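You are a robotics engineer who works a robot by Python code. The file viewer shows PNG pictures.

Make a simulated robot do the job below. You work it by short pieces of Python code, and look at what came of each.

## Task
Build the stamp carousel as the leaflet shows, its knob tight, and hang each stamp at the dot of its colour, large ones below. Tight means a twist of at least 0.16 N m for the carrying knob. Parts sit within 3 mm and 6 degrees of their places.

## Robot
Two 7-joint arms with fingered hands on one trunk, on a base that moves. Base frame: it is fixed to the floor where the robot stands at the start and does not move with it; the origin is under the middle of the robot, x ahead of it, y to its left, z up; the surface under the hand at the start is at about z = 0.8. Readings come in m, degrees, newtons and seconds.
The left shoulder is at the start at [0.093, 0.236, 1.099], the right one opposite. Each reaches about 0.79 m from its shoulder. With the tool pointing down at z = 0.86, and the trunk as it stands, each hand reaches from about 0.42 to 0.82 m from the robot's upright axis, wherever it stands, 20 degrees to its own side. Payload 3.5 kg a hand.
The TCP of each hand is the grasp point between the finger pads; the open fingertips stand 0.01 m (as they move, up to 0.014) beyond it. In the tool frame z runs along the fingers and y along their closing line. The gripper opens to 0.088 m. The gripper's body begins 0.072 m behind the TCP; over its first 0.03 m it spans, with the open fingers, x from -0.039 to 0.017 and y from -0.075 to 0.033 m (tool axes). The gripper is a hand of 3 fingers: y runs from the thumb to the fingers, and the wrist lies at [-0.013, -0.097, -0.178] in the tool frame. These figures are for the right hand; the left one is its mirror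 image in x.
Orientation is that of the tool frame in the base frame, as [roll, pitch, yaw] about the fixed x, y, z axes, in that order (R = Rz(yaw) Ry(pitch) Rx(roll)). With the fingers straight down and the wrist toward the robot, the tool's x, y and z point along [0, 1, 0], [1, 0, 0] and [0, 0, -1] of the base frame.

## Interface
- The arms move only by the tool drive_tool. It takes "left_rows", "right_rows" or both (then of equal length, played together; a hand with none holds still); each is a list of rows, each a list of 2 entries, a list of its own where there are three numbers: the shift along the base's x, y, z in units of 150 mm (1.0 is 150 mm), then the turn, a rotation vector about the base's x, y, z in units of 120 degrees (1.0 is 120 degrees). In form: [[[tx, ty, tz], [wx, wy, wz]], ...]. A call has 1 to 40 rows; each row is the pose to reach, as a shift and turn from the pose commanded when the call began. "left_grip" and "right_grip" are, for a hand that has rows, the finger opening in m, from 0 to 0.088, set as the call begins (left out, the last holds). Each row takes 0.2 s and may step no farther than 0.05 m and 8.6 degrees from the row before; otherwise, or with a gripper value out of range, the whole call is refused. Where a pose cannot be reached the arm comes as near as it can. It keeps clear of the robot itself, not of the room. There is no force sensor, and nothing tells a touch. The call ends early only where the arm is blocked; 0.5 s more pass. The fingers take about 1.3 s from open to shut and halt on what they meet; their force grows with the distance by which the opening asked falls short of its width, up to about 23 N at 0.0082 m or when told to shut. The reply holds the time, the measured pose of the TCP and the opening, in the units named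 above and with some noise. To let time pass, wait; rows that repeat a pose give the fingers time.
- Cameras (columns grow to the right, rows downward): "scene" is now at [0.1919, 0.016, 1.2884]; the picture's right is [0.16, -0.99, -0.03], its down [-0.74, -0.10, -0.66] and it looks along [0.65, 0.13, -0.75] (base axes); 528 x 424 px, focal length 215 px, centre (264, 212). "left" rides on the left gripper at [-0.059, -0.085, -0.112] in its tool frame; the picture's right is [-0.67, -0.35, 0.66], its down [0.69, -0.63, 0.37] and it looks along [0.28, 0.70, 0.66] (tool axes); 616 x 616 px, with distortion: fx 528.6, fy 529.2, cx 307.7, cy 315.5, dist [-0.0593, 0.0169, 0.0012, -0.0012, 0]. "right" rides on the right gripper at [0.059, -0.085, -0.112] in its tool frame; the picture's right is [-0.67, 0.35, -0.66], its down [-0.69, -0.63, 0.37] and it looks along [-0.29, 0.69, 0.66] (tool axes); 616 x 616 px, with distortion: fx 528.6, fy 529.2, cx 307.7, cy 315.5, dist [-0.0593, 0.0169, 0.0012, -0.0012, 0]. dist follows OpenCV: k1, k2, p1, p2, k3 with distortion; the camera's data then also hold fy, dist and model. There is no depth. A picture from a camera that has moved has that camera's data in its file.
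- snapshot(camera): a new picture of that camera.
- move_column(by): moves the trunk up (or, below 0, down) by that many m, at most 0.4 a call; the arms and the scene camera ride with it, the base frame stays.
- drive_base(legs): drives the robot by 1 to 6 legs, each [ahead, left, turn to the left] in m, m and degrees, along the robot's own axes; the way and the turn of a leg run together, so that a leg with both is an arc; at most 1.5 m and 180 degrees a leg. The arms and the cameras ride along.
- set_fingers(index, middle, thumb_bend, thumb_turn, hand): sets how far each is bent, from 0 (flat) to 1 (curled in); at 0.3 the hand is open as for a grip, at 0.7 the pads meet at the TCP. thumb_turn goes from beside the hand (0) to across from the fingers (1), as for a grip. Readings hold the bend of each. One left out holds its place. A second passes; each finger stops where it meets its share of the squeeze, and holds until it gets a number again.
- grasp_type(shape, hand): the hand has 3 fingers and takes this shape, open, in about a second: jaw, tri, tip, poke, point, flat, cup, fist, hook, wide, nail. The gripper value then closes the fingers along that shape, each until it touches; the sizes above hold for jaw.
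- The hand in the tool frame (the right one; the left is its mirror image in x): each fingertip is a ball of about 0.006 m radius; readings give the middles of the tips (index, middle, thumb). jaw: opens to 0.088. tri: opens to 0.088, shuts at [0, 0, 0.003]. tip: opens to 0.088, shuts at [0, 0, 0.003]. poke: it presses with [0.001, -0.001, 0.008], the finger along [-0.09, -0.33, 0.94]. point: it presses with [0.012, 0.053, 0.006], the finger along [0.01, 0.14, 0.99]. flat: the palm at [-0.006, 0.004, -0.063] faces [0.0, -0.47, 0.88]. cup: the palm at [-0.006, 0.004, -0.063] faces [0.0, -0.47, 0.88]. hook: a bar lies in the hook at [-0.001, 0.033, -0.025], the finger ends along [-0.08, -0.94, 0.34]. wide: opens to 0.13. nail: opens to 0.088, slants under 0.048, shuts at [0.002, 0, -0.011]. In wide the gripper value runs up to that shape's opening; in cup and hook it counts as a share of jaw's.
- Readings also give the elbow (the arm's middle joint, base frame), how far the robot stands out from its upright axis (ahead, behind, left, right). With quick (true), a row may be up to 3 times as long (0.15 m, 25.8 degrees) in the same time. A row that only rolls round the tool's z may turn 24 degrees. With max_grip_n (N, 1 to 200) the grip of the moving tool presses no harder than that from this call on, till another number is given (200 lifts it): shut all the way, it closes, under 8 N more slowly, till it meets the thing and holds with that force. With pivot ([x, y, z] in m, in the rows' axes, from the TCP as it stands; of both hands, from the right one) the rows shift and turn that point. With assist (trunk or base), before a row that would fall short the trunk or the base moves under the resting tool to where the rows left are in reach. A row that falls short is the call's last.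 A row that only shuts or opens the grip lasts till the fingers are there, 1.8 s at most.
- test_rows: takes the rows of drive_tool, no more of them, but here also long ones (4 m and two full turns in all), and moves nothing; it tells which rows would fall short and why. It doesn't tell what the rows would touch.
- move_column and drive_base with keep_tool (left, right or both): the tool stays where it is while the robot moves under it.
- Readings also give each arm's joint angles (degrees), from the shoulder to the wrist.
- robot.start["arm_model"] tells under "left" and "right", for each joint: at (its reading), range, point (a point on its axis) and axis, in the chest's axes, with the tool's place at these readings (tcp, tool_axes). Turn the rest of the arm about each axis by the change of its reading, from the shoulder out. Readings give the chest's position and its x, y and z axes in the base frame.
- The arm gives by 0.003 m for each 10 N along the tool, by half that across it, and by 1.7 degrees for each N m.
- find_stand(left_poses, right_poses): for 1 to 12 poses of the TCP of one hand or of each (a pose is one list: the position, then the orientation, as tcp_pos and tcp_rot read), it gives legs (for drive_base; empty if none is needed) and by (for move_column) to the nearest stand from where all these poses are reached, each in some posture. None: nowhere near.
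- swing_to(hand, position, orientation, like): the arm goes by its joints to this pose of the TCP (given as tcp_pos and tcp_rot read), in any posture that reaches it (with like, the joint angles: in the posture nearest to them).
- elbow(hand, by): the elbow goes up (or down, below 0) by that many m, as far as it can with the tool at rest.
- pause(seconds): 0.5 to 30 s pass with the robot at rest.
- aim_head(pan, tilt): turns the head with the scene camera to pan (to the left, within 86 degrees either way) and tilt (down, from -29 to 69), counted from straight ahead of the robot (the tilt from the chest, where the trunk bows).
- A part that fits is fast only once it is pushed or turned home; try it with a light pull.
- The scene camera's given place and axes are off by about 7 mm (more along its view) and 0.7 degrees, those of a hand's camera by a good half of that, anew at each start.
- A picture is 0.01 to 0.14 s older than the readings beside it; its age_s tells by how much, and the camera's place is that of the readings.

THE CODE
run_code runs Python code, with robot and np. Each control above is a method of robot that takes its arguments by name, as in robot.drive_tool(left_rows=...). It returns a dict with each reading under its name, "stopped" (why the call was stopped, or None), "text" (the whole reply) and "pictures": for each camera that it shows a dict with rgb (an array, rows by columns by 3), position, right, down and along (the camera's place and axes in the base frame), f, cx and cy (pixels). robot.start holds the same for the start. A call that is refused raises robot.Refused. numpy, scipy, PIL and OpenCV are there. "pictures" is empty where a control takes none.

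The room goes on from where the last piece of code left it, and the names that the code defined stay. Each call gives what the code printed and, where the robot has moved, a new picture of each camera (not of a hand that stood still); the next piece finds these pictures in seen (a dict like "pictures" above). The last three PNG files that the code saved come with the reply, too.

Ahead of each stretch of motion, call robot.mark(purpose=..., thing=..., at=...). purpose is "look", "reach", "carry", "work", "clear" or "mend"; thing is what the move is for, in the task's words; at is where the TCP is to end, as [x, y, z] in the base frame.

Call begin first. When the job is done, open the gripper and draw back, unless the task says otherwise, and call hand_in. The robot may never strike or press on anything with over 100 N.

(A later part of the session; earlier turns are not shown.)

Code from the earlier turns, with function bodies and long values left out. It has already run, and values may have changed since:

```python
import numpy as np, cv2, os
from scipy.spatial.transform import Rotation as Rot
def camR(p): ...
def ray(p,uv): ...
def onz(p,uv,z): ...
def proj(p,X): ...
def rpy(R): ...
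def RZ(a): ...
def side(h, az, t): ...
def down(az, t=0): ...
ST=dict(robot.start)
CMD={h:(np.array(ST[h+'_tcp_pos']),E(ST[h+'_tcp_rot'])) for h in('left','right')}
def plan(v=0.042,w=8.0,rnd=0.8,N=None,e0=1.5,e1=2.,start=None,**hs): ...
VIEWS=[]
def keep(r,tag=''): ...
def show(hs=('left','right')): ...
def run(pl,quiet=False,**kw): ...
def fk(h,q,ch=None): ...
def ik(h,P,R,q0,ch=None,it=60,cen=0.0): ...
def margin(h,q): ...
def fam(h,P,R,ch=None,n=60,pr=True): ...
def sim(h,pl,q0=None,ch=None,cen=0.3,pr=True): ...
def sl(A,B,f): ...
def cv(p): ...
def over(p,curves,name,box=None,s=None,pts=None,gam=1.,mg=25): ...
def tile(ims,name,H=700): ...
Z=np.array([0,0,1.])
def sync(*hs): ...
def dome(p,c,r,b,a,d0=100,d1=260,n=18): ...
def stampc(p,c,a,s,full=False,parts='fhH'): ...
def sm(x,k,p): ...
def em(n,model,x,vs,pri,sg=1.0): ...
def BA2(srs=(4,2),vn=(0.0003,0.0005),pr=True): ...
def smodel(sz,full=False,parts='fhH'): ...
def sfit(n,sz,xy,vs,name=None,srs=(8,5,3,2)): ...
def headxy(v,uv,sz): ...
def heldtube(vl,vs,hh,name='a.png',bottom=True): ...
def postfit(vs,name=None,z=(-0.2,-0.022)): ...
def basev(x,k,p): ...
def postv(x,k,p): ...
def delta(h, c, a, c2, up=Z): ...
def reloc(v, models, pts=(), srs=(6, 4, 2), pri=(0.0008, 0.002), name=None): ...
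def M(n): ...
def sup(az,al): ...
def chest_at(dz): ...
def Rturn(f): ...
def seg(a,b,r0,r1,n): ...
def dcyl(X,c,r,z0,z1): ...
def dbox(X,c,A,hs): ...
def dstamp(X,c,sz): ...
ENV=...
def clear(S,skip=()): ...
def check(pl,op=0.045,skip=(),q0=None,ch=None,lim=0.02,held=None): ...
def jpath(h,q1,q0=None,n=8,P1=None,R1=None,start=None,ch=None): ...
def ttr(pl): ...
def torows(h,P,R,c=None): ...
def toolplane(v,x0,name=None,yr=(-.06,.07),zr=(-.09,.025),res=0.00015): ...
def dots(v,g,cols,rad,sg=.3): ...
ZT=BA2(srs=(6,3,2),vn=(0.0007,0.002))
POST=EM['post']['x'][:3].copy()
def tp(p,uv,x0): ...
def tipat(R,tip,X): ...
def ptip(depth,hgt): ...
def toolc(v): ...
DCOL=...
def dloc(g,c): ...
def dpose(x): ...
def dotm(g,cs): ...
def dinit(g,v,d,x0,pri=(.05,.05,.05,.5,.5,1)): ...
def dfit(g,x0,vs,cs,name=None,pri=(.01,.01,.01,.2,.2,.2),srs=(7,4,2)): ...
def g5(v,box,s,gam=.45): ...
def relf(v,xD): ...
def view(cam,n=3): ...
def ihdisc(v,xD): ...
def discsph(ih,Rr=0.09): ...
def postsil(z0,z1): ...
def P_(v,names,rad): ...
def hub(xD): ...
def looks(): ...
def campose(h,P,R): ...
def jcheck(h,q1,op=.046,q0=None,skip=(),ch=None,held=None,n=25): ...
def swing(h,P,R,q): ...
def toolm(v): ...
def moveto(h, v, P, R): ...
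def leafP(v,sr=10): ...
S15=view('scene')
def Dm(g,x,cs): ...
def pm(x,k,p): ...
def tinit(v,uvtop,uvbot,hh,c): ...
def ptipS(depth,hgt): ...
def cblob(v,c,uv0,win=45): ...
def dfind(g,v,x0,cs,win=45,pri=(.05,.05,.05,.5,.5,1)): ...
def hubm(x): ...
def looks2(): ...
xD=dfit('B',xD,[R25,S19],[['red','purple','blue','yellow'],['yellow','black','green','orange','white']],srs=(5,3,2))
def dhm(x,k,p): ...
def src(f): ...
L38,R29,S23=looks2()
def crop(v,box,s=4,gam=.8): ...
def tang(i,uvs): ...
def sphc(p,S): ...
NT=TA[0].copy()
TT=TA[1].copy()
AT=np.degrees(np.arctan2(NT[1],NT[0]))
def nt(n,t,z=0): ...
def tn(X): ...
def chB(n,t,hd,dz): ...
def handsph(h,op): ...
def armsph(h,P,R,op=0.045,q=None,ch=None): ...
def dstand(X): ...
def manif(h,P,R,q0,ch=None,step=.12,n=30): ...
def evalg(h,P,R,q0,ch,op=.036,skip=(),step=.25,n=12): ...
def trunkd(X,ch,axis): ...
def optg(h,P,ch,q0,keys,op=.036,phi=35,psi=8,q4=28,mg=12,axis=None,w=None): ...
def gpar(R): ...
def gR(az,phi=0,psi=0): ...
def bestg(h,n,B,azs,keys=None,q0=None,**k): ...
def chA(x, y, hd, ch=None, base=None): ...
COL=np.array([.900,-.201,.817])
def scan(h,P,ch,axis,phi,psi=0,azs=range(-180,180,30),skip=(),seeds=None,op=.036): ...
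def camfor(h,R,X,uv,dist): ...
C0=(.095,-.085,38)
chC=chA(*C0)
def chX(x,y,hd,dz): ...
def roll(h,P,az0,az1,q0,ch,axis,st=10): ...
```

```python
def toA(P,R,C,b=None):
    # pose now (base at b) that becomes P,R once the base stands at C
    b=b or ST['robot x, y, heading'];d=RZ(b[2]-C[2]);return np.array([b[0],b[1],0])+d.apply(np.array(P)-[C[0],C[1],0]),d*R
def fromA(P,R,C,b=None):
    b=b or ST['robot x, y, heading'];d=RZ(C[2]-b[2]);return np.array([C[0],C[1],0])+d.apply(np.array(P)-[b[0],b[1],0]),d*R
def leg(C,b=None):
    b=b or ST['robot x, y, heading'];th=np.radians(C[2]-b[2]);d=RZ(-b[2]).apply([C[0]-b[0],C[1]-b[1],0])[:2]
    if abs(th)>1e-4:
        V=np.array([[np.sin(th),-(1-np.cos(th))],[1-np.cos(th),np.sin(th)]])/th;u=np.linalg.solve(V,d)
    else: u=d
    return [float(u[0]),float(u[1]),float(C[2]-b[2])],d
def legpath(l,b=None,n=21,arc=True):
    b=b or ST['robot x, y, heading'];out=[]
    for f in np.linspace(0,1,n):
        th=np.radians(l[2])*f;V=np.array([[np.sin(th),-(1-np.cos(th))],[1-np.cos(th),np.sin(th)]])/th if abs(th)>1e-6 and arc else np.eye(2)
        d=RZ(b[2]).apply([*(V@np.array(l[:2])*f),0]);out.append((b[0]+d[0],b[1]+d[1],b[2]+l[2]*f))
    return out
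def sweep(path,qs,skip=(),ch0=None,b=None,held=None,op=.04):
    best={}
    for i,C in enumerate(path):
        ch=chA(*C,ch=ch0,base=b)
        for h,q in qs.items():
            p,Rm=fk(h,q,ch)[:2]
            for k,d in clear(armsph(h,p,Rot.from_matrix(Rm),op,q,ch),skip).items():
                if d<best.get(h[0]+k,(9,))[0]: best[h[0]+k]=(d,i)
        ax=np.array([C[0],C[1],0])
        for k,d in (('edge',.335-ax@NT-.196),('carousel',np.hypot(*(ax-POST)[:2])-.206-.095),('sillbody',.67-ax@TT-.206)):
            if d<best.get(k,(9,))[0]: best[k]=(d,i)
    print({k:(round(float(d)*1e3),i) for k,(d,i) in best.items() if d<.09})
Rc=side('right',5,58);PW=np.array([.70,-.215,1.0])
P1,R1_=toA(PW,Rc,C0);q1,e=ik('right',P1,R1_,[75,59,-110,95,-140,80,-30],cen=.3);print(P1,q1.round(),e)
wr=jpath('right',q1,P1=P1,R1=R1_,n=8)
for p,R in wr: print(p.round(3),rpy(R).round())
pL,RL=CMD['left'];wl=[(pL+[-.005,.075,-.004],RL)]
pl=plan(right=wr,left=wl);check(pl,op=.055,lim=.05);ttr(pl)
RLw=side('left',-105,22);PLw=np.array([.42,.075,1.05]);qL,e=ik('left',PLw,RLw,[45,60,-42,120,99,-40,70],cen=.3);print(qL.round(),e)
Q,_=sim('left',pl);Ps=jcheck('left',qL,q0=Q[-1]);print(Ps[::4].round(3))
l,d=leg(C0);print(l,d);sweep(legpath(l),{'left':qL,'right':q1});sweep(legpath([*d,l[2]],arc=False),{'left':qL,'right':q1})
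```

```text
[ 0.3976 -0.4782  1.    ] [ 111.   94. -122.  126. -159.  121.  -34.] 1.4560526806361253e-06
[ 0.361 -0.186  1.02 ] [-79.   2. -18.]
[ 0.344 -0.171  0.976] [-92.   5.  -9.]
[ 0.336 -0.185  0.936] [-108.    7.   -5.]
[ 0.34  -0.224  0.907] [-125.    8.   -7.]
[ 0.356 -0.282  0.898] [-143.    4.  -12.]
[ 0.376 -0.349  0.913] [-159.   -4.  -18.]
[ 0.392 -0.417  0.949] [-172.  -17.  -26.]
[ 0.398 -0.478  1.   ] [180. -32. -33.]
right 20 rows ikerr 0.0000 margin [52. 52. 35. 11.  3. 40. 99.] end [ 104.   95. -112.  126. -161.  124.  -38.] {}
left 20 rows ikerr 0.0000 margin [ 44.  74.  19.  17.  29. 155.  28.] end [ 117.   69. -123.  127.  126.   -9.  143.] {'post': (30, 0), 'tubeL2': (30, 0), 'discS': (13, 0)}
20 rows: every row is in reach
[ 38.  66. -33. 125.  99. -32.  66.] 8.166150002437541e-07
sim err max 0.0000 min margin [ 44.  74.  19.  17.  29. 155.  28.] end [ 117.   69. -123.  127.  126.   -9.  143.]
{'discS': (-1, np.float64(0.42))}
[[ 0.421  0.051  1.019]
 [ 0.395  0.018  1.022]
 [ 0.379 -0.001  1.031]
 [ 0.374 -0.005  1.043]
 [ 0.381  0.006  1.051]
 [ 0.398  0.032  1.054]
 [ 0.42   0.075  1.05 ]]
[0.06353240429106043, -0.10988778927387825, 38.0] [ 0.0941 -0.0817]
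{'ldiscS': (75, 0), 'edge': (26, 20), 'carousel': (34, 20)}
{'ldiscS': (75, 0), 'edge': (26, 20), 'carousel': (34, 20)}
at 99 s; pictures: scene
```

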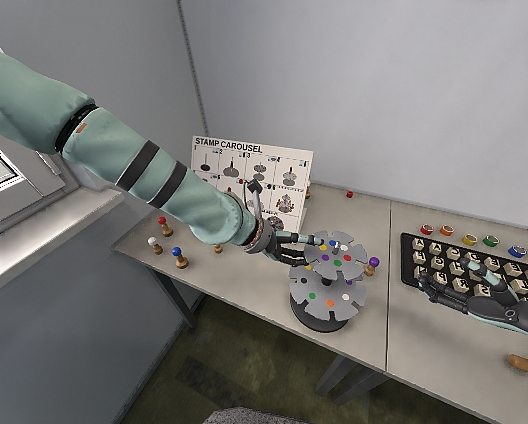

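```python
for azw,PW in((5,(.70,-.215,1.0)),(25,(.72,-.23,.98)),(35,(.72,-.23,.98))):
    P1,R1_=toA(PW,side('right',azw,58),C0)
    pl=plan(right=[(P1,R1_)],left=[(pL+[0,.05,-.003],RL,.6),(pL+[.01,.15,.02],RL)]);print(azw,P1.round(3));check(pl,op=.055,lim=.05);ttr(pl)
PLw=np.array([.43,.14,1.05]);qL,e=ik('left',PLw,RLw,[45,60,-42,120,99,-40,70],cen=.3);print(qL.round(),e)
Q,_=sim('left',pl);Ps=jcheck('left',qL,q0=Q[-1]);print(Ps[::4].round(3))
```

```text
5 [ 0.398 -0.478  1.   ]
right 16 rows ikerr 0.0001 margin [ 28.   6. 108.  10.  34.  71. 102.] end [ -37.  141.   20.  120. -130.   93.  -18.] {}
left 16 rows ikerr 0.0000 margin [ 44.  60.  19.  18.  30. 128.  28.] end [ 92.  87. -92. 124. 134. -36. 140.] {'post': (31, 0), 'tubeL2': (31, 0), 'discS': (13, 0)}
16 rows: every row is in reach
25 [ 0.404 -0.502  0.98 ]
right 16 rows ikerr 0.0002 margin [ 30.  16. 109.  11.  16.  75. 101.] end [ -29.  131.    7.  124. -146.   79.  -23.] {}
left 16 rows ikerr 0.0000 margin [ 44.  60.  19.  18.  30. 128.  28.] end [ 92.  87. -92. 124. 134. -36. 140.] {'post': (31, 0), 'tubeL2': (31, 0), 'discS': (13, 0)}
16 rows: every row is in reach
35 [ 0.404 -0.502  0.98 ]
right 16 rows ikerr 0.0001 margin [ 31.  36. 109.  11.   3.  76. 101.] end [ -26.  111.   12.  127. -161.   88.  -45.] {}
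left 16 rows ikerr 0.0000 margin [ 44.  60.  19.  18.  30. 128.  28.] end [ 92.  87. -92. 124. 134. -36. 140.] {'post': (31, 0), 'tubeL2': (31, 0), 'discS': (13, 0)}
16 rows: every row is in reach
[ 28.  70. -22. 120. 124. -39.  45.] 8.262277126810707e-05
sim err max 0.0000 min margin [ 44.  60.  19.  18.  30. 128.  28.] end [ 92.  87. -92. 124. 134. -36. 140.]
{}
[[0.436 0.126 1.043]
 [0.427 0.106 1.044]
 [0.419 0.093 1.047]
 [0.415 0.089 1.05 ]
 [0.416 0.095 1.053]
 [0.421 0.112 1.053]
 [0.43  0.14  1.05 ]]
at 99 s; pictures: scene
```

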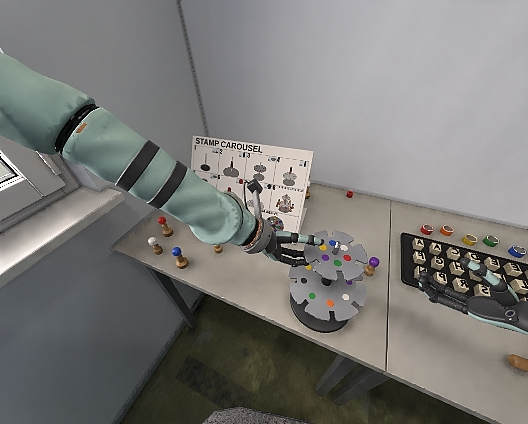

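```python
pl=plan(left=[(pL+[0,.05,-.003],RL,.7),(pL+[.01,.15,.02],RL)])
robot.mark(purpose='clear',thing='small disc',at=[float(a) for a in pl['left'][0][-1]])
run(pl,left_grip=0.055)
PLw=np.array([.43,.15,1.03]);qL,e=ik('left',PLw,RLw,[35,55,-35,120,99,-40,70],cen=.3);print(qL.round(),e)
Ps=jcheck('left',qL);print(Ps[::4].round(3))
for azw,PW in((15,(.76,-.225,.95)),(15,(.73,-.23,.97))):
    P1,R1_=toA(PW,side('right',azw,58),C0);q1,e=ik('right',P1,R1_,[90,70,-115,100,-145,80,-30],cen=.3);print(P1.round(3),q1.round(),e)
    Ps=jcheck('right',q1);print(Ps[::4].round(3));sweep(legpath(l),{'left':qL,'right':q1})
```

```text
6 rows
left [0.436  0.1277 1.0425] [-97.5, 6.1, -171.9] open 0.054 err mm [ 0.1  1.3 -0.3] deg [ 0.06 -0.18 -0.09] q [103.8, 85.7, -107.0, 124.3, 140.0, -30.7, 131.5] elb [0.2128, 0.4846, 1.2769]
t 100.9 chest [0.0067, -0.0017, 1.1698] [ 0.993  0.    -0.117] base [0.0009, -0.0033, -0.0]
[ 22.  64. -17. 117. 123. -45.  43.] 5.6600853812168455e-05
{}
[[0.433 0.125 1.044]
 [0.419 0.095 1.04 ]
 [0.407 0.075 1.039]
 [0.402 0.068 1.041]
 [0.406 0.077 1.043]
 [0.416 0.103 1.04 ]
 [0.43  0.15  1.03 ]]
[ 0.439 -0.523  0.95 ] [  99.   93. -120.  115. -159.   98.  -32.] 5.711529734768163e-05
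{'table': (38, np.float64(0.62)), 'discB': (46, np.float64(0.29))}
[[ 0.378 -0.226  1.06 ]
 [ 0.368 -0.193  0.997]
 [ 0.362 -0.196  0.934]
 [ 0.37  -0.242  0.883]
 [ 0.393 -0.323  0.864]
 [ 0.421 -0.424  0.888]
 [ 0.439 -0.523  0.95 ]]
{'edge': (26, 20), 'carousel': (34, 20)}
[ 0.412 -0.509  0.97 ] [ 103.   97. -121.  123. -162.  104.  -35.] 8.110975010627607e-05
{'discB': (50, np.float64(0.29))}
[[ 0.378 -0.226  1.06 ]
 [ 0.359 -0.186  1.001]
 [ 0.348 -0.191  0.94 ]
 [ 0.354 -0.241  0.896]
 [ 0.375 -0.324  0.884]
 [ 0.4   -0.42   0.912]
 [ 0.412 -0.509  0.97 ]]
{'edge': (26, 20), 'carousel': (34, 20)}
at 101 s; pictures: scene, left
```

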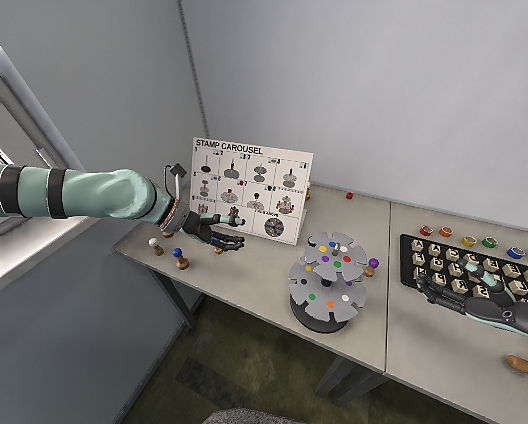

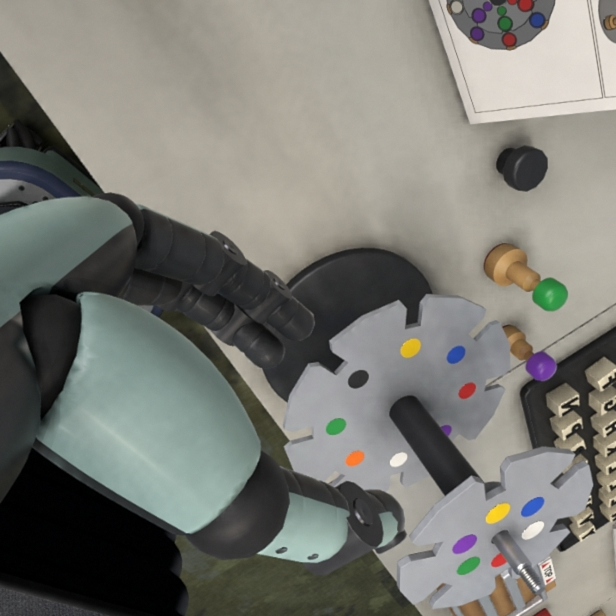

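```python
pR,RR=CMD['right']
for azw,PW in((15,(.72,-.20,1.0)),(25,(.72,-.20,1.0))):
  P1,R1_=toA(PW,side('right',azw,58),C0)
  for via,f in(((.37,-.24,.98),.5),((.37,-.27,.98),.6),((.38,-.28,1.0),.7),((.36,-.22,.97),.45)):
    pl=plan(right=[(via,sl(RR,R1_,f)),(P1,R1_)],rnd=2);print(azw,via,f,end=' ');check(pl,op=.055,lim=.06)
  q1,e=ik('right',P1,R1_,[90,70,-115,100,-145,80,-30],cen=.3);wr=jpath('right',q1,P1=P1,R1=R1_,n=8)
  wr2=[(p+np.array([.01,-.03,.06])*np.sin(np.pi*(i+1)/8),R) for i,(p,R) in enumerate(wr)]
  pl=plan(right=wr2);print('jp',end=' ');check(pl,op=.055,lim=.06);print(np.array([p for p,R in wr2]).round(3))
```

```text
15 (0.37, -0.24, 0.98) 0.5 right 16 rows ikerr 0.0001 margin [ 26.   7. 119.   0.  30.  78. 102.] end [ -38.  140.   20.  118. -134.   86.  -21.] {}
15 (0.37, -0.27, 0.98) 0.6 right 16 rows ikerr 0.0002 margin [ 26.   7. 116.   1.  30.  78. 102.] end [ -38.  140.   20.  118. -134.   86.  -21.] {}
15 (0.38, -0.28, 1.0) 0.7 right 17 rows ikerr 0.0001 margin [ 27.   7. 115.   2.  30.  78. 102.] end [ -38.  140.   20.  118. -134.   86.  -21.] {}
15 (0.36, -0.22, 0.97) 0.45 right 16 rows ikerr 0.0002 margin [ 18.   7. 108.   0.  30.  78. 102.] end [ -38.  140.   20.  118. -134.   86.  -21.] {}
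jp right 19 rows ikerr 0.0000 margin [52. 51. 42. 11.  0. 47. 99.] end [  96.   96. -105.  125. -164.  116.  -43.] {}
[[ 0.368 -0.198  1.043]
 [ 0.358 -0.194  1.02 ]
 [ 0.355 -0.213  0.993]
 [ 0.363 -0.253  0.969]
 [ 0.38  -0.307  0.955]
 [ 0.4   -0.368  0.956]
 [ 0.417 -0.427  0.972]
 [ 0.423 -0.479  1.   ]]
25 (0.37, -0.24, 0.98) 0.5 right 16 rows ikerr 0.0001 margin [ 27.  10. 120.   1.  24.  84. 102.] end [ -32.  137.   14.  123. -140.   80.  -23.] {}
25 (0.37, -0.27, 0.98) 0.6 right 16 rows ikerr 0.0001 margin [ 27.  10. 118.   1.  24.  84. 102.] end [ -32.  137.   14.  123. -140.   80.  -23.] {}
25 (0.38, -0.28, 1.0) 0.7 right 17 rows ikerr 0.0001 margin [ 28.  11. 116.   1.  23.  84. 102.] end [ -32.  136.   14.  123. -141.   80.  -24.] {}
25 (0.36, -0.22, 0.97) 0.45 right 16 rows ikerr 0.0002 margin [ 23.  10. 115.   0.  24.  84. 102.] end [ -32.  137.   14.  123. -140.   80.  -23.] {}
jp right 19 rows ikerr 0.0002 margin [52. 46. 33. 11.  0. 56. 98.] end [ 103.  101. -114.  128. -164.  105.  -44.] {}
[[ 0.368 -0.199  1.044]
 [ 0.358 -0.197  1.022]
 [ 0.356 -0.22   0.997]
 [ 0.366 -0.262  0.976]
 [ 0.384 -0.317  0.964]
 [ 0.403 -0.376  0.965]
 [ 0.418 -0.431  0.979]
 [ 0.423 -0.479  1.   ]]
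at 101 s; pictures: none, as the robot has not moved
```

```python
ims=[]
for i in (2,5,23,33,35,63):
    p=cv(i);cs=[]
    for n in (.945,.965):
        c=np.array([nt(n,t,ZT) for t in np.linspace(-.3,.7,200)]);cc=(c-p['position'])@camR(p);ok=(cc[:,2]>0)&(np.abs(cc[:,0]/cc[:,2])<.6)&(np.abs(cc[:,1]/cc[:,2])<.6)
        if ok.sum()>1: cs+= [c[ok][j:j+2] for j in range(0,ok.sum()-1,4)]
    if cs: ims.append(over(p,cs,None,gam=.8,mg=30));print(i,proj(p,COL).round())
tile(ims[:2],'a.png',500);tile(ims[2:],'b.png',900)
```

```text
2 [327. 259.]
5 [395. 301.]
23 [-47. 399.]
33 [ 51. 292.]
35 [ 49. 296.]
63 [-108. -254.]
at 101 s; pictures: a.png, b.png
```

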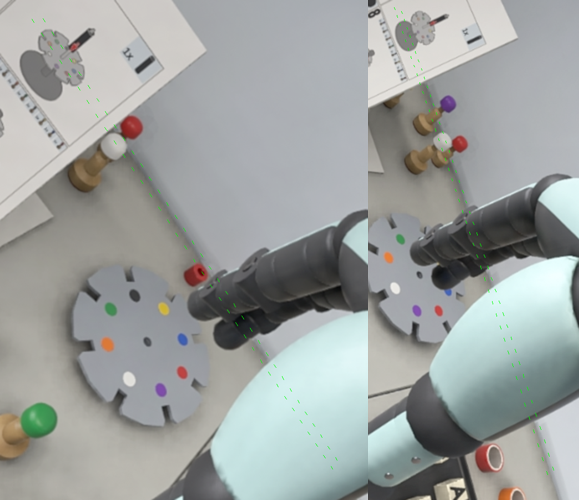

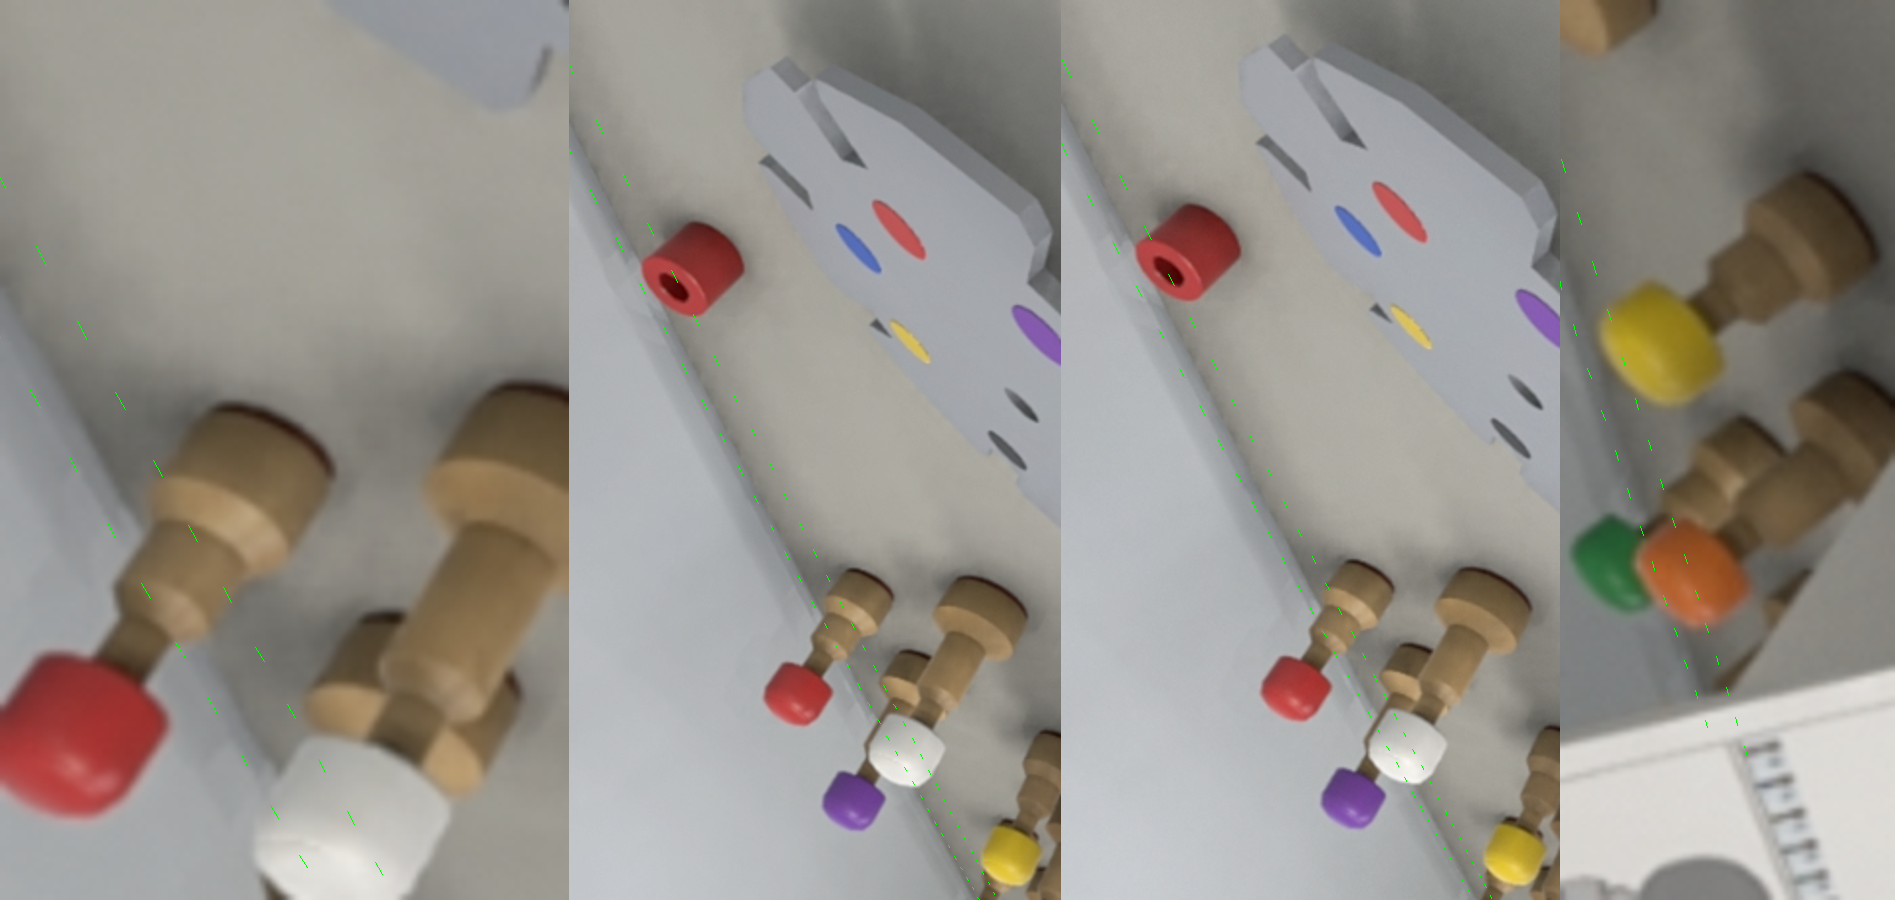

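```python
def vline(i,uvs):
    p=cv(i);d=ray(p,np.array(uvs,float));az=np.degrees(np.arctan2(d[:,1],d[:,0]));print(i,az.round(2),p['position'].round(3));return p['position'][:2],np.radians(az.mean())
def darkcols(i,rows,x0,x1):
    g=cv2.GaussianBlur(VIEWS[i]['rgb'].astype(np.float32).mean(2),(0,0),1.2);out=[]
    for r,a in zip(rows,np.linspace(x0,x1,len(rows))):
        a=int(a);s=g[r,a-8:a+9];s=s-np.linspace(s[0],s[-1],17);j=np.argmin(s);out.append((a-8+j,r))
    return out
ls=[vline(0,darkcols(0,[10,30,50,70,85],175,194)),vline(S23['id'],darkcols(S23['id'],[10,40,70,100,125],180,206)),vline(37,darkcols(37,[510,540,570,600],289,209))]
A=np.array([[np.sin(a),-np.cos(a)] for o,a in ls]);b=np.array([A[i]@o for i,(o,a) in enumerate(ls)]);X=np.linalg.lstsq(A,b,rcond=None)[0];print(X,tn(X),A@X-b)
```

```text
0 [26.09 26.12 26.15 26.18 26.16] [0.196 0.02  1.286]
108 [25.12 25.22 25.13 25.25 25.12] [0.151 0.018 1.372]
37 [54.33 54.31 54.3  54.36] [ 0.54  -0.333  0.98 ]
[1.118  0.4726] [0.9653 0.7358] [ 0.0003 -0.0003 -0.    ]
at 101 s; pictures: none, as the robot has not moved
```

```python
ENV['wall']=lambda X:0.963-X@NT;ENV['wallL']=lambda X:0.732-X@TT
for azw,t,PW in((35,60,(.80,-.23,.96)),(45,60,(.80,-.23,.96)),(55,60,(.80,-.23,.96))):
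    Rg=side('right',azw,t);P1,R1_=toA(PW,Rg,C0)
    pl=plan(right=[(P1,R1_)]);print(azw,P1.round(3));check(pl,op=.055,lim=.06);Q,_=sim('right',pl,pr=False)
    sweep(legpath(l),{'right':Q[-1]})
    G_=COL-[0,0,.005]
    pl2=plan(right=[(G_-Rg.apply(Z)*.07,Rg),(G_,Rg)],start={'right':(np.array(PW),Rg)});check(pl2,op=.038,q0={'right':Q[-1]},ch=chC,lim=.05,skip=('collar',))
    for azp in(80,100):
        Rp=side('right',azp,t);pl3=plan(right=[(POST+[0,0,.03],Rp),(POST-[0,0,.02],Rp)],start={'right':(P1,R1_)});check(pl3,op=.02,q0={'right':Q[-1]},lim=.05,skip=('post',))
```

```text
35 [ 0.467 -0.552  0.96 ]
right 16 rows ikerr 0.0000 margin [ 20.  11. 118.  11.  25. 102. 100.] end [ -46.  136.   14.  104. -139.   55.  -27.] {}
{'edge': (26, 20), 'carousel': (34, 20)}
right 7 rows ikerr 0.1026 margin [  0.   0. 128.  42.  25. 111. 145.] end [ -66.  147.   16.   86. -135.   30.  -10.] {'table': (-1, 6), 'wall': (12, 6)}
right 15 rows ikerr 0.1264 margin [  0.   0.  67.   8.  12. 102. 103.] end [ -66.  147.   76.  133. -148.   59.  -63.] {'tubeL2': (22, 14), 'discS': (-1, 14)}
right 16 rows ikerr 0.0046 margin [  0.   0.  75.  10.  11. 106.  88.] end [ -66.  147.   72.  123. -130.   33.  -84.] {'tubeL2': (22, 15), 'discS': (-1, 15)}
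45 [ 0.467 -0.552  0.96 ]
right 16 rows ikerr 0.0000 margin [ 23.  17. 119.  12.  19. 104.  99.] end [ -43.  130.   12.  105. -145.   48.  -32.] {}
{'edge': (26, 20), 'carousel': (34, 20)}
right 7 rows ikerr 0.0987 margin [  0.   0. 129.  41.  19. 118. 142.] end [ -66.  147.   14.   86. -144.   25.   -6.] {'table': (-1, 6), 'wall': (10, 6)}
right 15 rows ikerr 0.1264 margin [  0.   0.  67.   8.  11. 103. 103.] end [ -66.  147.   76.  133. -148.   59.  -63.] {'tubeL2': (22, 14), 'discS': (-1, 14)}
right 15 rows ikerr 0.0046 margin [  0.   0.  75.  11.  12. 112.  88.] end [ -66.  147.   72.  123. -130.   33.  -84.] {'tubeL2': (22, 14), 'discS': (-1, 14)}
55 [ 0.467 -0.552  0.96 ]
right 16 rows ikerr 0.0000 margin [ 26.  23. 120.  12.  16. 108.  95.] end [ -40.  124.   11.  105. -148.   41.  -40.] {}
{'edge': (26, 20), 'carousel': (34, 20)}
right 7 rows ikerr 0.0970 margin [  0.   0. 128.  42.   3. 125. 135.] end [ -66.  147.   12.   86. -158.   21.    3.] {'table': (-1, 6), 'wall': (7, 6)}
right 15 rows ikerr 0.1264 margin [  0.   0.  67.   9.  12. 103. 103.] end [ -66.  147.   76.  133. -148.   59.  -63.] {'tubeL2': (22, 14), 'discS': (-1, 14)}
right 15 rows ikerr 0.0046 margin [  0.   0.  75.  12.  14. 117.  88.] end [ -66.  147.   72.  123. -130.   33.  -84.] {'tubeL2': (22, 14), 'discS': (-1, 14)}
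at 101 s; pictures: none, as the robot has not moved
```

```python
for azw,t,PW in((45,60,(.81,-.21,.93)),(55,55,(.82,-.20,.93))):
    Rg=side('right',azw,t);P1,R1_=toA(PW,Rg,C0);print(azw,P1.round(3))
    qs=manif('right',P1,R1_,[60,70,-70,100,-155,70,-50],None,.3,12)
    for q in qs[::2]:
        print(q.round(),fk('right',q)[2][3].round(2),end=' ');Ps=jcheck('right',q);print('     zmin %.3f ymax %.3f'%(Ps[:,2].min(),Ps[:,1].max()))
```

```text
45 [ 0.487 -0.542  0.93 ]
[ 108.   93. -137.  106. -158.   58.  -36.] [ 0.17 -0.51  1.27] {'table': (29, np.float64(0.67)), 'tray': (14, np.float64(0.75)), 'discB': (39, np.float64(0.29))}
     zmin 0.858 ymax -0.198
[  88.   97. -112.  107. -159.   63.  -45.] [ 0.15 -0.52  1.24] {'table': (43, np.float64(0.67)), 'tray': (23, np.float64(0.75))}
     zmin 0.872 ymax -0.210
[  66.   98.  -86.  107. -160.   67.  -51.] [ 0.14 -0.53  1.22] {'tray': (30, np.float64(0.79))}
     zmin 0.880 ymax -0.219
[  44.   96.  -61.  107. -161.   71.  -57.] [ 0.13 -0.53  1.2 ] {'tray': (35, np.float64(0.79))}
     zmin 0.887 ymax -0.225
55 [ 0.501 -0.54   0.93 ]
[  60.   99.  -83.  105. -162.   51.  -46.] [ 0.13 -0.53  1.22] {'tray': (29, np.float64(0.71))}
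     zmin 0.888 ymax -0.224
[  39.   98.  -58.  105. -161.   54.  -53.] [ 0.12 -0.54  1.2 ] {'tray': (36, np.float64(0.75))}
     zmin 0.896 ymax -0.226
[  19.   93.  -33.  104. -162.   59.  -63.] [ 0.1  -0.54  1.17] {'tray': (46, np.float64(0.75))}
     zmin 0.905 ymax -0.226
at 101 s; pictures: none, as the robot has not moved
```

```python
azw,t,PW=30,60,(.80,-.21,.97)
Rg=side('right',azw,t);P1,R1_=toA(PW,Rg,C0);q1,e=ik('right',P1,R1_,[95,95,-118,107,-158,70,-40]);print(P1.round(3),q1.round())
wr=jpath('right',q1,P1=P1,R1=R1_,n=8)
for off in ([.01,-.02,.04],[.03,-.01,.04],[.0,-.0,.03]):
    wr2=[(p+np.array(off)*np.sin(np.pi*(i+1)/8),R) for i,(p,R) in enumerate(wr)]
    pl=plan(right=wr2);check(pl,op=.055,lim=.07);Q,_=sim('right',pl,pr=False,cen=0);print(Q[::4].round())
    pl2=plan(right=[(G_-Rg.apply(Z)*.07,Rg),(G_,Rg)],start={'right':(np.array(PW),Rg)});check(pl2,op=.038,q0={'right':Q[-1]},ch=chC,lim=.05,skip=('collar',))
    Rp=side('right',70,t);pl3=plan(right=[(POST+[0,0,.03],Rp),(POST-[0,0,.02],Rp)],start={'right':(P1,R1_)});check(pl3,op=.02,q0={'right':Q[-1]},lim=.05,skip=('post',))
```

```text
[ 0.479 -0.536  0.97 ] [ 100.   95. -118.  109. -155.   83.  -45.]
right 17 rows ikerr 0.0000 margin [53. 50. 65. 12.  4. 74. 99.] end [  70.   97.  -82.  110. -160.   90.  -54.] {'tray': (70, 10)}
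[[ -13.   83.    5.  132.  -52.   30.  -73.]
 [  23.   91.  -30.  124.  -76.   49.  -69.]
 [  41.   91.  -46.  117. -110.   72.  -66.]
 [  49.   92.  -55.  112. -141.   87.  -64.]
 [  51.   95.  -59.  109. -163.   95.  -60.]]
right 7 rows ikerr 0.0001 margin [100.  52.  44.  36.   2.  72. 115.] end [  70.   69. -103.   66. -148.   58.  -39.] {'table': (-1, 6), 'wall': (13, 6)}
right 15 rows ikerr 0.0002 margin [ 61.  49.  49.   1.   0.  69. 108.] end [ 108.   61.  -98.  138. -159.   81.  -57.] {'tubeL2': (22, 14), 'discS': (-1, 14)}
right 17 rows ikerr 0.0000 margin [54. 50. 61. 12.  5. 75. 99.] end [  74.   97.  -86.  110. -159.   89.  -53.] {'tray': (66, 10), 'discB': (69, 4), 'discS': (69, 1)}
[[ -12.   83.    4.  132.  -52.   30.  -73.]
 [  30.   89.  -35.  122.  -79.   51.  -67.]
 [  48.   87.  -51.  114. -111.   73.  -66.]
 [  55.   91.  -60.  111. -141.   86.  -63.]
 [  56.   96.  -65.  110. -162.   94.  -58.]]
right 7 rows ikerr 0.0001 margin [100.  51.  43.  36.   3.  73. 116.] end [  70.   69. -104.   65. -148.   58.  -39.] {'table': (-1, 6), 'wall': (13, 6)}
right 15 rows ikerr 0.0002 margin [ 61.  49.  49.   1.   0.  69. 108.] end [ 108.   61.  -98.  138. -159.   81.  -57.] {'tubeL2': (22, 14), 'discS': (-1, 14)}
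right 17 rows ikerr 0.0000 margin [ 53.  50.  64.  11.   4.  74. 100.] end [  71.   97.  -83.  110. -160.   90.  -54.] {'tray': (67, 11), 'discB': (62, 4), 'discS': (69, 4)}
[[ -13.   83.    5.  133.  -52.   30.  -73.]
 [  26.   91.  -34.  127.  -80.   46.  -63.]
 [  43.   90.  -49.  121. -113.   70.  -61.]
 [  51.   92.  -58.  114. -142.   87.  -61.]
 [  53.   95.  -62.  109. -163.   94.  -59.]]
right 7 rows ikerr 0.0001 margin [100.  52.  43.  36.   2.  73. 115.] end [  70.   69. -104.   66. -148.   58.  -39.] {'table': (-1, 6), 'wall': (13, 6)}
right 15 rows ikerr 0.0002 margin [ 61.  49.  49.   1.   0.  69. 108.] end [ 108.   61.  -98.  138. -159.   81.  -57.] {'tubeL2': (22, 14), 'discS': (-1, 14)}
at 101 s; pictures: none, as the robot has not moved
```

```python
wr2=[(p+np.array([.025,-.012,.04])*np.sin(np.pi*(i+1)/8),R) for i,(p,R) in enumerate(wr)]
pl=plan(right=wr2)
if ttr(pl):
    robot.mark(purpose='clear',thing='small disc',at=[float(a) for a in PLw])
    swing('left',PLw,RLw,qL)
    robot.mark(purpose='reach',thing='red collar',at=[.9,-.201,.815])
    run(pl,right_grip=0.042)
    l,d=leg(C0);print(l);sweep(legpath(l),{'left':ST['left_joint angles'],'right':ST['right_joint angles']});print(ST['stands out'])
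```

```text
17 rows: every row is in reach
left [0.43   0.15   1.0306] [-179.8, 67.9, 75.0] open 0.054 err mm [0.  0.  0.6] deg [ 0.12  0.05 -0.19] q [23.3, 66.0, -18.4, 118.5, 123.6, -42.6, 42.1] elb [0.1472, 0.5042, 1.0517]
t 103.3 chest [0.0066, -0.0015, 1.1695] [ 0.993  0.    -0.117] base [0.0009, -0.0033, -0.0]
17 rows
right [ 0.4797 -0.5367  0.9701] [-179.8, -30.0, -7.9] open 0.041 err mm [ 0.2 -0.9  0.1] deg [ 0.17 -0.02  0.2 ] q [51.9, 96.4, -60.4, 110.2, -162.5, 93.5, -58.4] elb [0.1388, -0.5243, 1.2128]
t 107.1 chest [0.0073, -0.0008, 1.1695] [ 0.993  0.    -0.118] base [0.0009, -0.0033, -0.0]
[0.06353240429106043, -0.10988778927387825, 38.0]
{'edge': (26, 20), 'carousel': (34, 20)}
[0.498, 0.23, 0.58, 0.598]
at 107 s; pictures: scene, right, left
```

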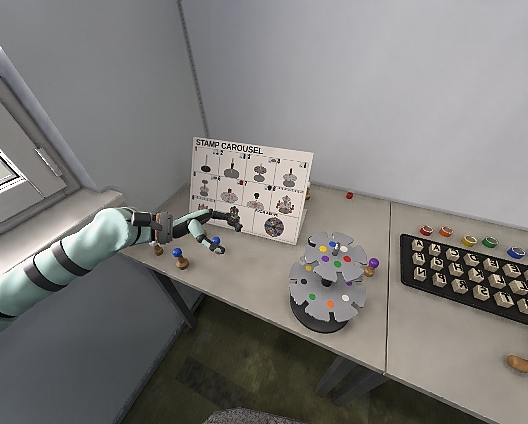

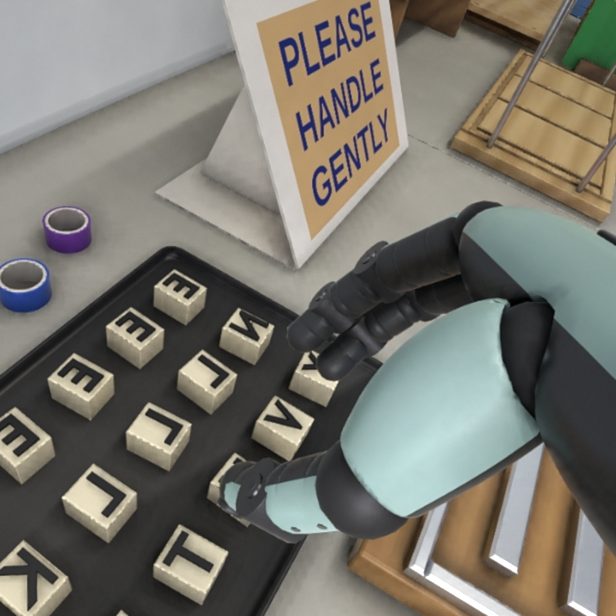

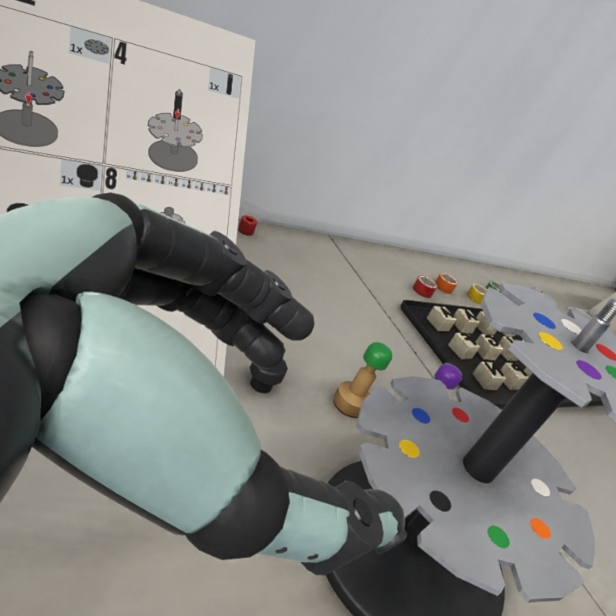

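```python
S24=view('scene');S24['e']=S15['e'];p=cv(S24)
im=crop(S24,(280,320,440,424),7,gam=.5);im.save('a.png')
for uv in((130,261),(200,293),(300,335),(385,371),(450,398)): print(uv,tn(onz(p,uv,ZT)).round(3))
cs=[np.array([nt(.335,t,ZT) for t in np.linspace(-.3,.7,60)])]
over(p,[cs[0][j:j+2] for j in range(0,59,3)],'b.png',gam=.7)
```

```text
(130, 261) [0.328 0.63  0.799]
(200, 293) [0.326 0.354 0.799]
(300, 335) [0.333 0.064 0.799]
(385, 371) [ 0.336 -0.125  0.799]
(450, 398) [ 0.339 -0.244  0.799]
at 107 s; pictures: a.png, b.png
```

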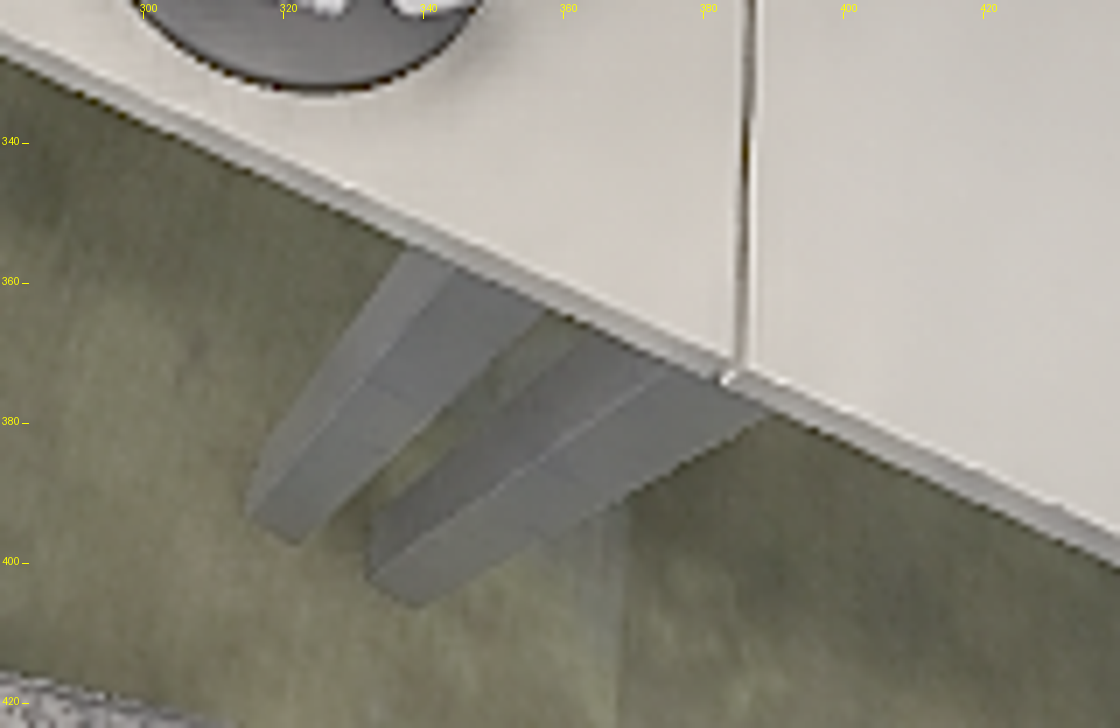

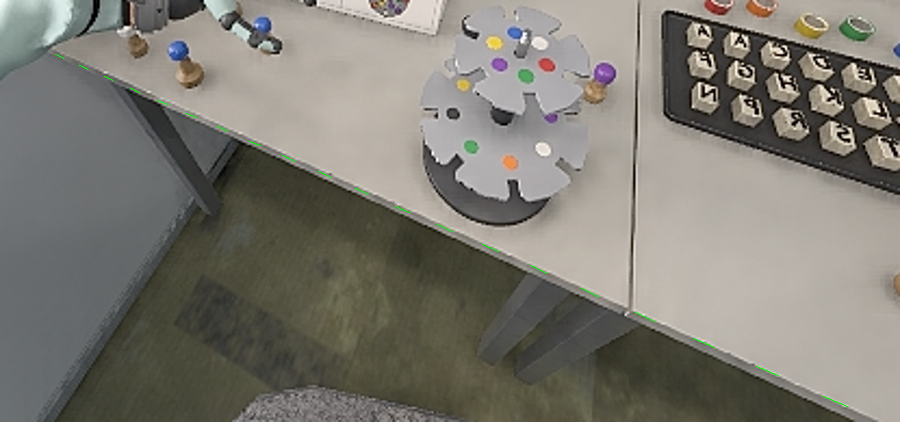

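```python
for uv in((315,393),(321,398),(332,402),(339,407),(193,329)): print(uv,tn(onz(p,uv,0)).round(3))
print(tn(np.array([C0[0],C0[1],0])))
```

```text
(315, 393) [ 0.379 -0.067 -0.   ]
(321, 398) [ 0.372 -0.098  0.   ]
(332, 402) [ 0.378 -0.149  0.   ]
(339, 407) [ 0.374 -0.183  0.   ]
(193, 329) [0.381 0.671 0.   ]
[ 0.1132 -0.0587  0.    ]
at 107 s; pictures: none, as the robot has not moved
```

```python
def drive(l,**k):
    b=list(ST['robot x, y, heading']);r=robot.drive_base(legs=[[float(a) for a in x] for x in l],**k);keep(r);C=ST['robot x, y, heading']
    if r['stopped']: print('STOPPED',r['stopped'])
    for h in CMD: 
        if k.get('keep_tool') not in (h,'both'): CMD[h]=fromA(*CMD[h],C,b)
    print('base',C,'n,t',tn(np.array([C[0],C[1],0]))[:2].round(3),'hd rel',round(C[2]-AT,1));show();return r
robot.mark(purpose='reach',thing='red collar',at=[.9,-.201,.815])
l,d=leg((.09,-.085,38))
r=drive([l]);print(r['text'][:300])
```

```text
STOPPED stopped in leg 1: the robot was blocked (the scanner: something stands in the base's way); the commanded pose is now the measured one
base [0.073, -0.0731, 32.4] n,t [ 0.089 -0.053] hd rel 46.8
left [0.356  0.2825 1.0304] [-179.9, 67.8, 107.3] open 0.054 err mm [ 2.8 -3.8  0.4] deg [ 0.18  0.1  -0.19] q [23.3, 66.1, -18.4, 118.6, 123.6, -42.5, 42.2] elb [-0.0719, 0.4304, 1.0513]
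right [ 0.7649 -0.2703  0.9685] [-179.9, -30.0, 24.3] open 0.041 err mm [ 2.5 -4.  -1.5] deg [ 0.08  0.04 -0.05] q [51.9, 96.3, -60.4, 110.1, -162.6, 93.6, -58.4] elb [0.4689, -0.4472, 1.2141]
t 113.4 chest [0.0809, -0.0702, 1.1697] [ 0.84   0.53  -0.118] base [0.073, -0.0731, 32.4]
t: 113.4
left_tcp_pos: [0.356, 0.2825, 1.0304]
left_tcp_rot: [-179.9, 67.8, 107.3]
left_opening: 0.054
left_shape: jaw
left_bend: [0.45, 0.45, 0.47, 1.0]
left_fingertips: [[-0.0053, 0.0327, 0.0036], [0.009, 0.0333, 0.0029], [-0.0005, -0.0345, 0.0018]]
left_joint angles: [23.3, 66.1, -18.4, 118.6, 12
at 113 s; pictures: scene, right, left
```

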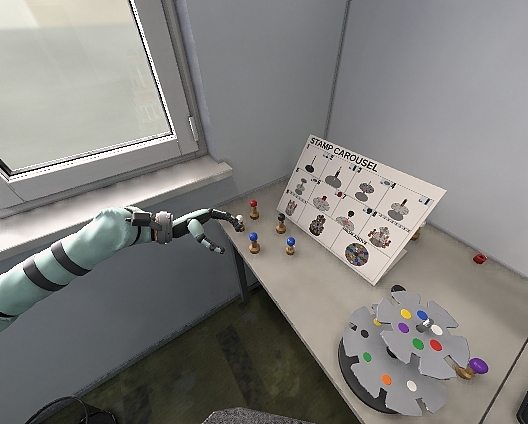

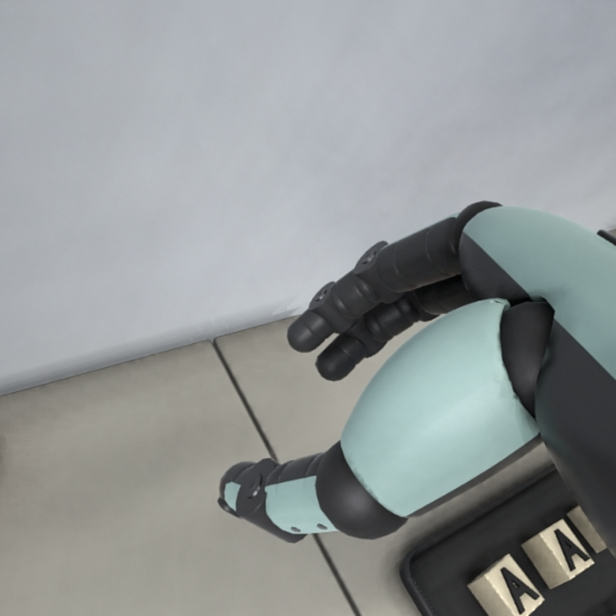

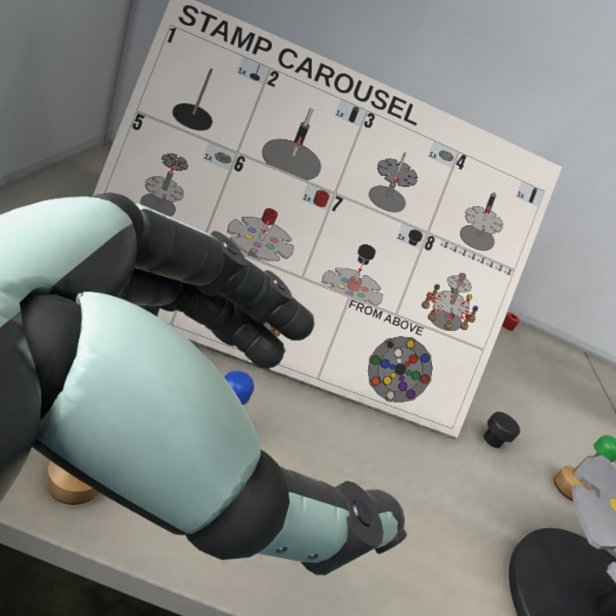

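```python
sync();show()
S25=view('scene');S25['e']=S15['e'];L39=view('left')
lp=leafP(L39);print(len(lp),np.mean([proj(cv(L39),X)-uv for X,uv in lp],0))
xS=np.array([POST[0],POST[1],1.013,0,0,np.radians(6.9)])
im1=over(cv(S25),Dm('S',xS,DCOL['S'])(None)+Dm('B',xD,DCOL['B'])(None),None,gam=.8)
im2=crop(S25,(0,340,200,424),4,gam=.5);tile([im1,im2],'a.png',600)
for uv in ((25,420),(80,398),(122,412)): print(tn(onz(cv(S25),uv,0.0)).round(2),tn(onz(cv(S25),uv,0.3)).round(2))
G_=np.array([.9,-.201,.8155]);pre=G_-Rg.apply(Z)*.055
pl=plan(right=[(pre,Rg)]);check(pl,op=.042,lim=.05);ttr(plan(right=[(pre,Rg),(G_,Rg)]));print(proj(campose('right',pre,Rg),COL))
```

```text
left [0.356  0.2825 1.0304] [-179.9, 67.8, 107.3] open 0.054 err mm [-0.2 -0.   0.7] deg [-0.02 -0.09  0.08] q [23.3, 66.1, -18.4, 118.6, 123.6, -42.5, 42.2] elb [-0.0719, 0.4304, 1.0513]
right [ 0.7649 -0.2703  0.9685] [-179.9, -30.0, 24.3] open 0.041 err mm [2. 1. 1.] deg [-0.09  0.02 -0.06] q [51.9, 96.3, -60.4, 110.1, -162.6, 93.6, -58.4] elb [0.4689, -0.4472, 1.2141]
t 113.4 chest [0.0809, -0.0702, 1.1697] [ 0.84   0.53  -0.118] base [0.073, -0.0731, 32.4]
  (moving: left 2 of 3 alike)
44 [ 0.9508 -0.7715]
[-0.75  0.79  0.  ] [-0.55  0.63  0.3 ]
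[-0.53  0.73 -0.  ] [-0.37  0.59  0.3 ]
[-0.36  0.56 -0.  ] [-0.24  0.45  0.3 ]
right 6 rows ikerr 0.0001 margin [ 94.  53.  45.  36.   2.  73. 115.] end [  76.   69. -102.   69. -147.   62.  -47.] {'wall': (32, 5), 'collar': (43, 5)}
7 rows: every row is in reach
[195.4822 438.3587]
at 113 s; pictures: scene, a.png
```

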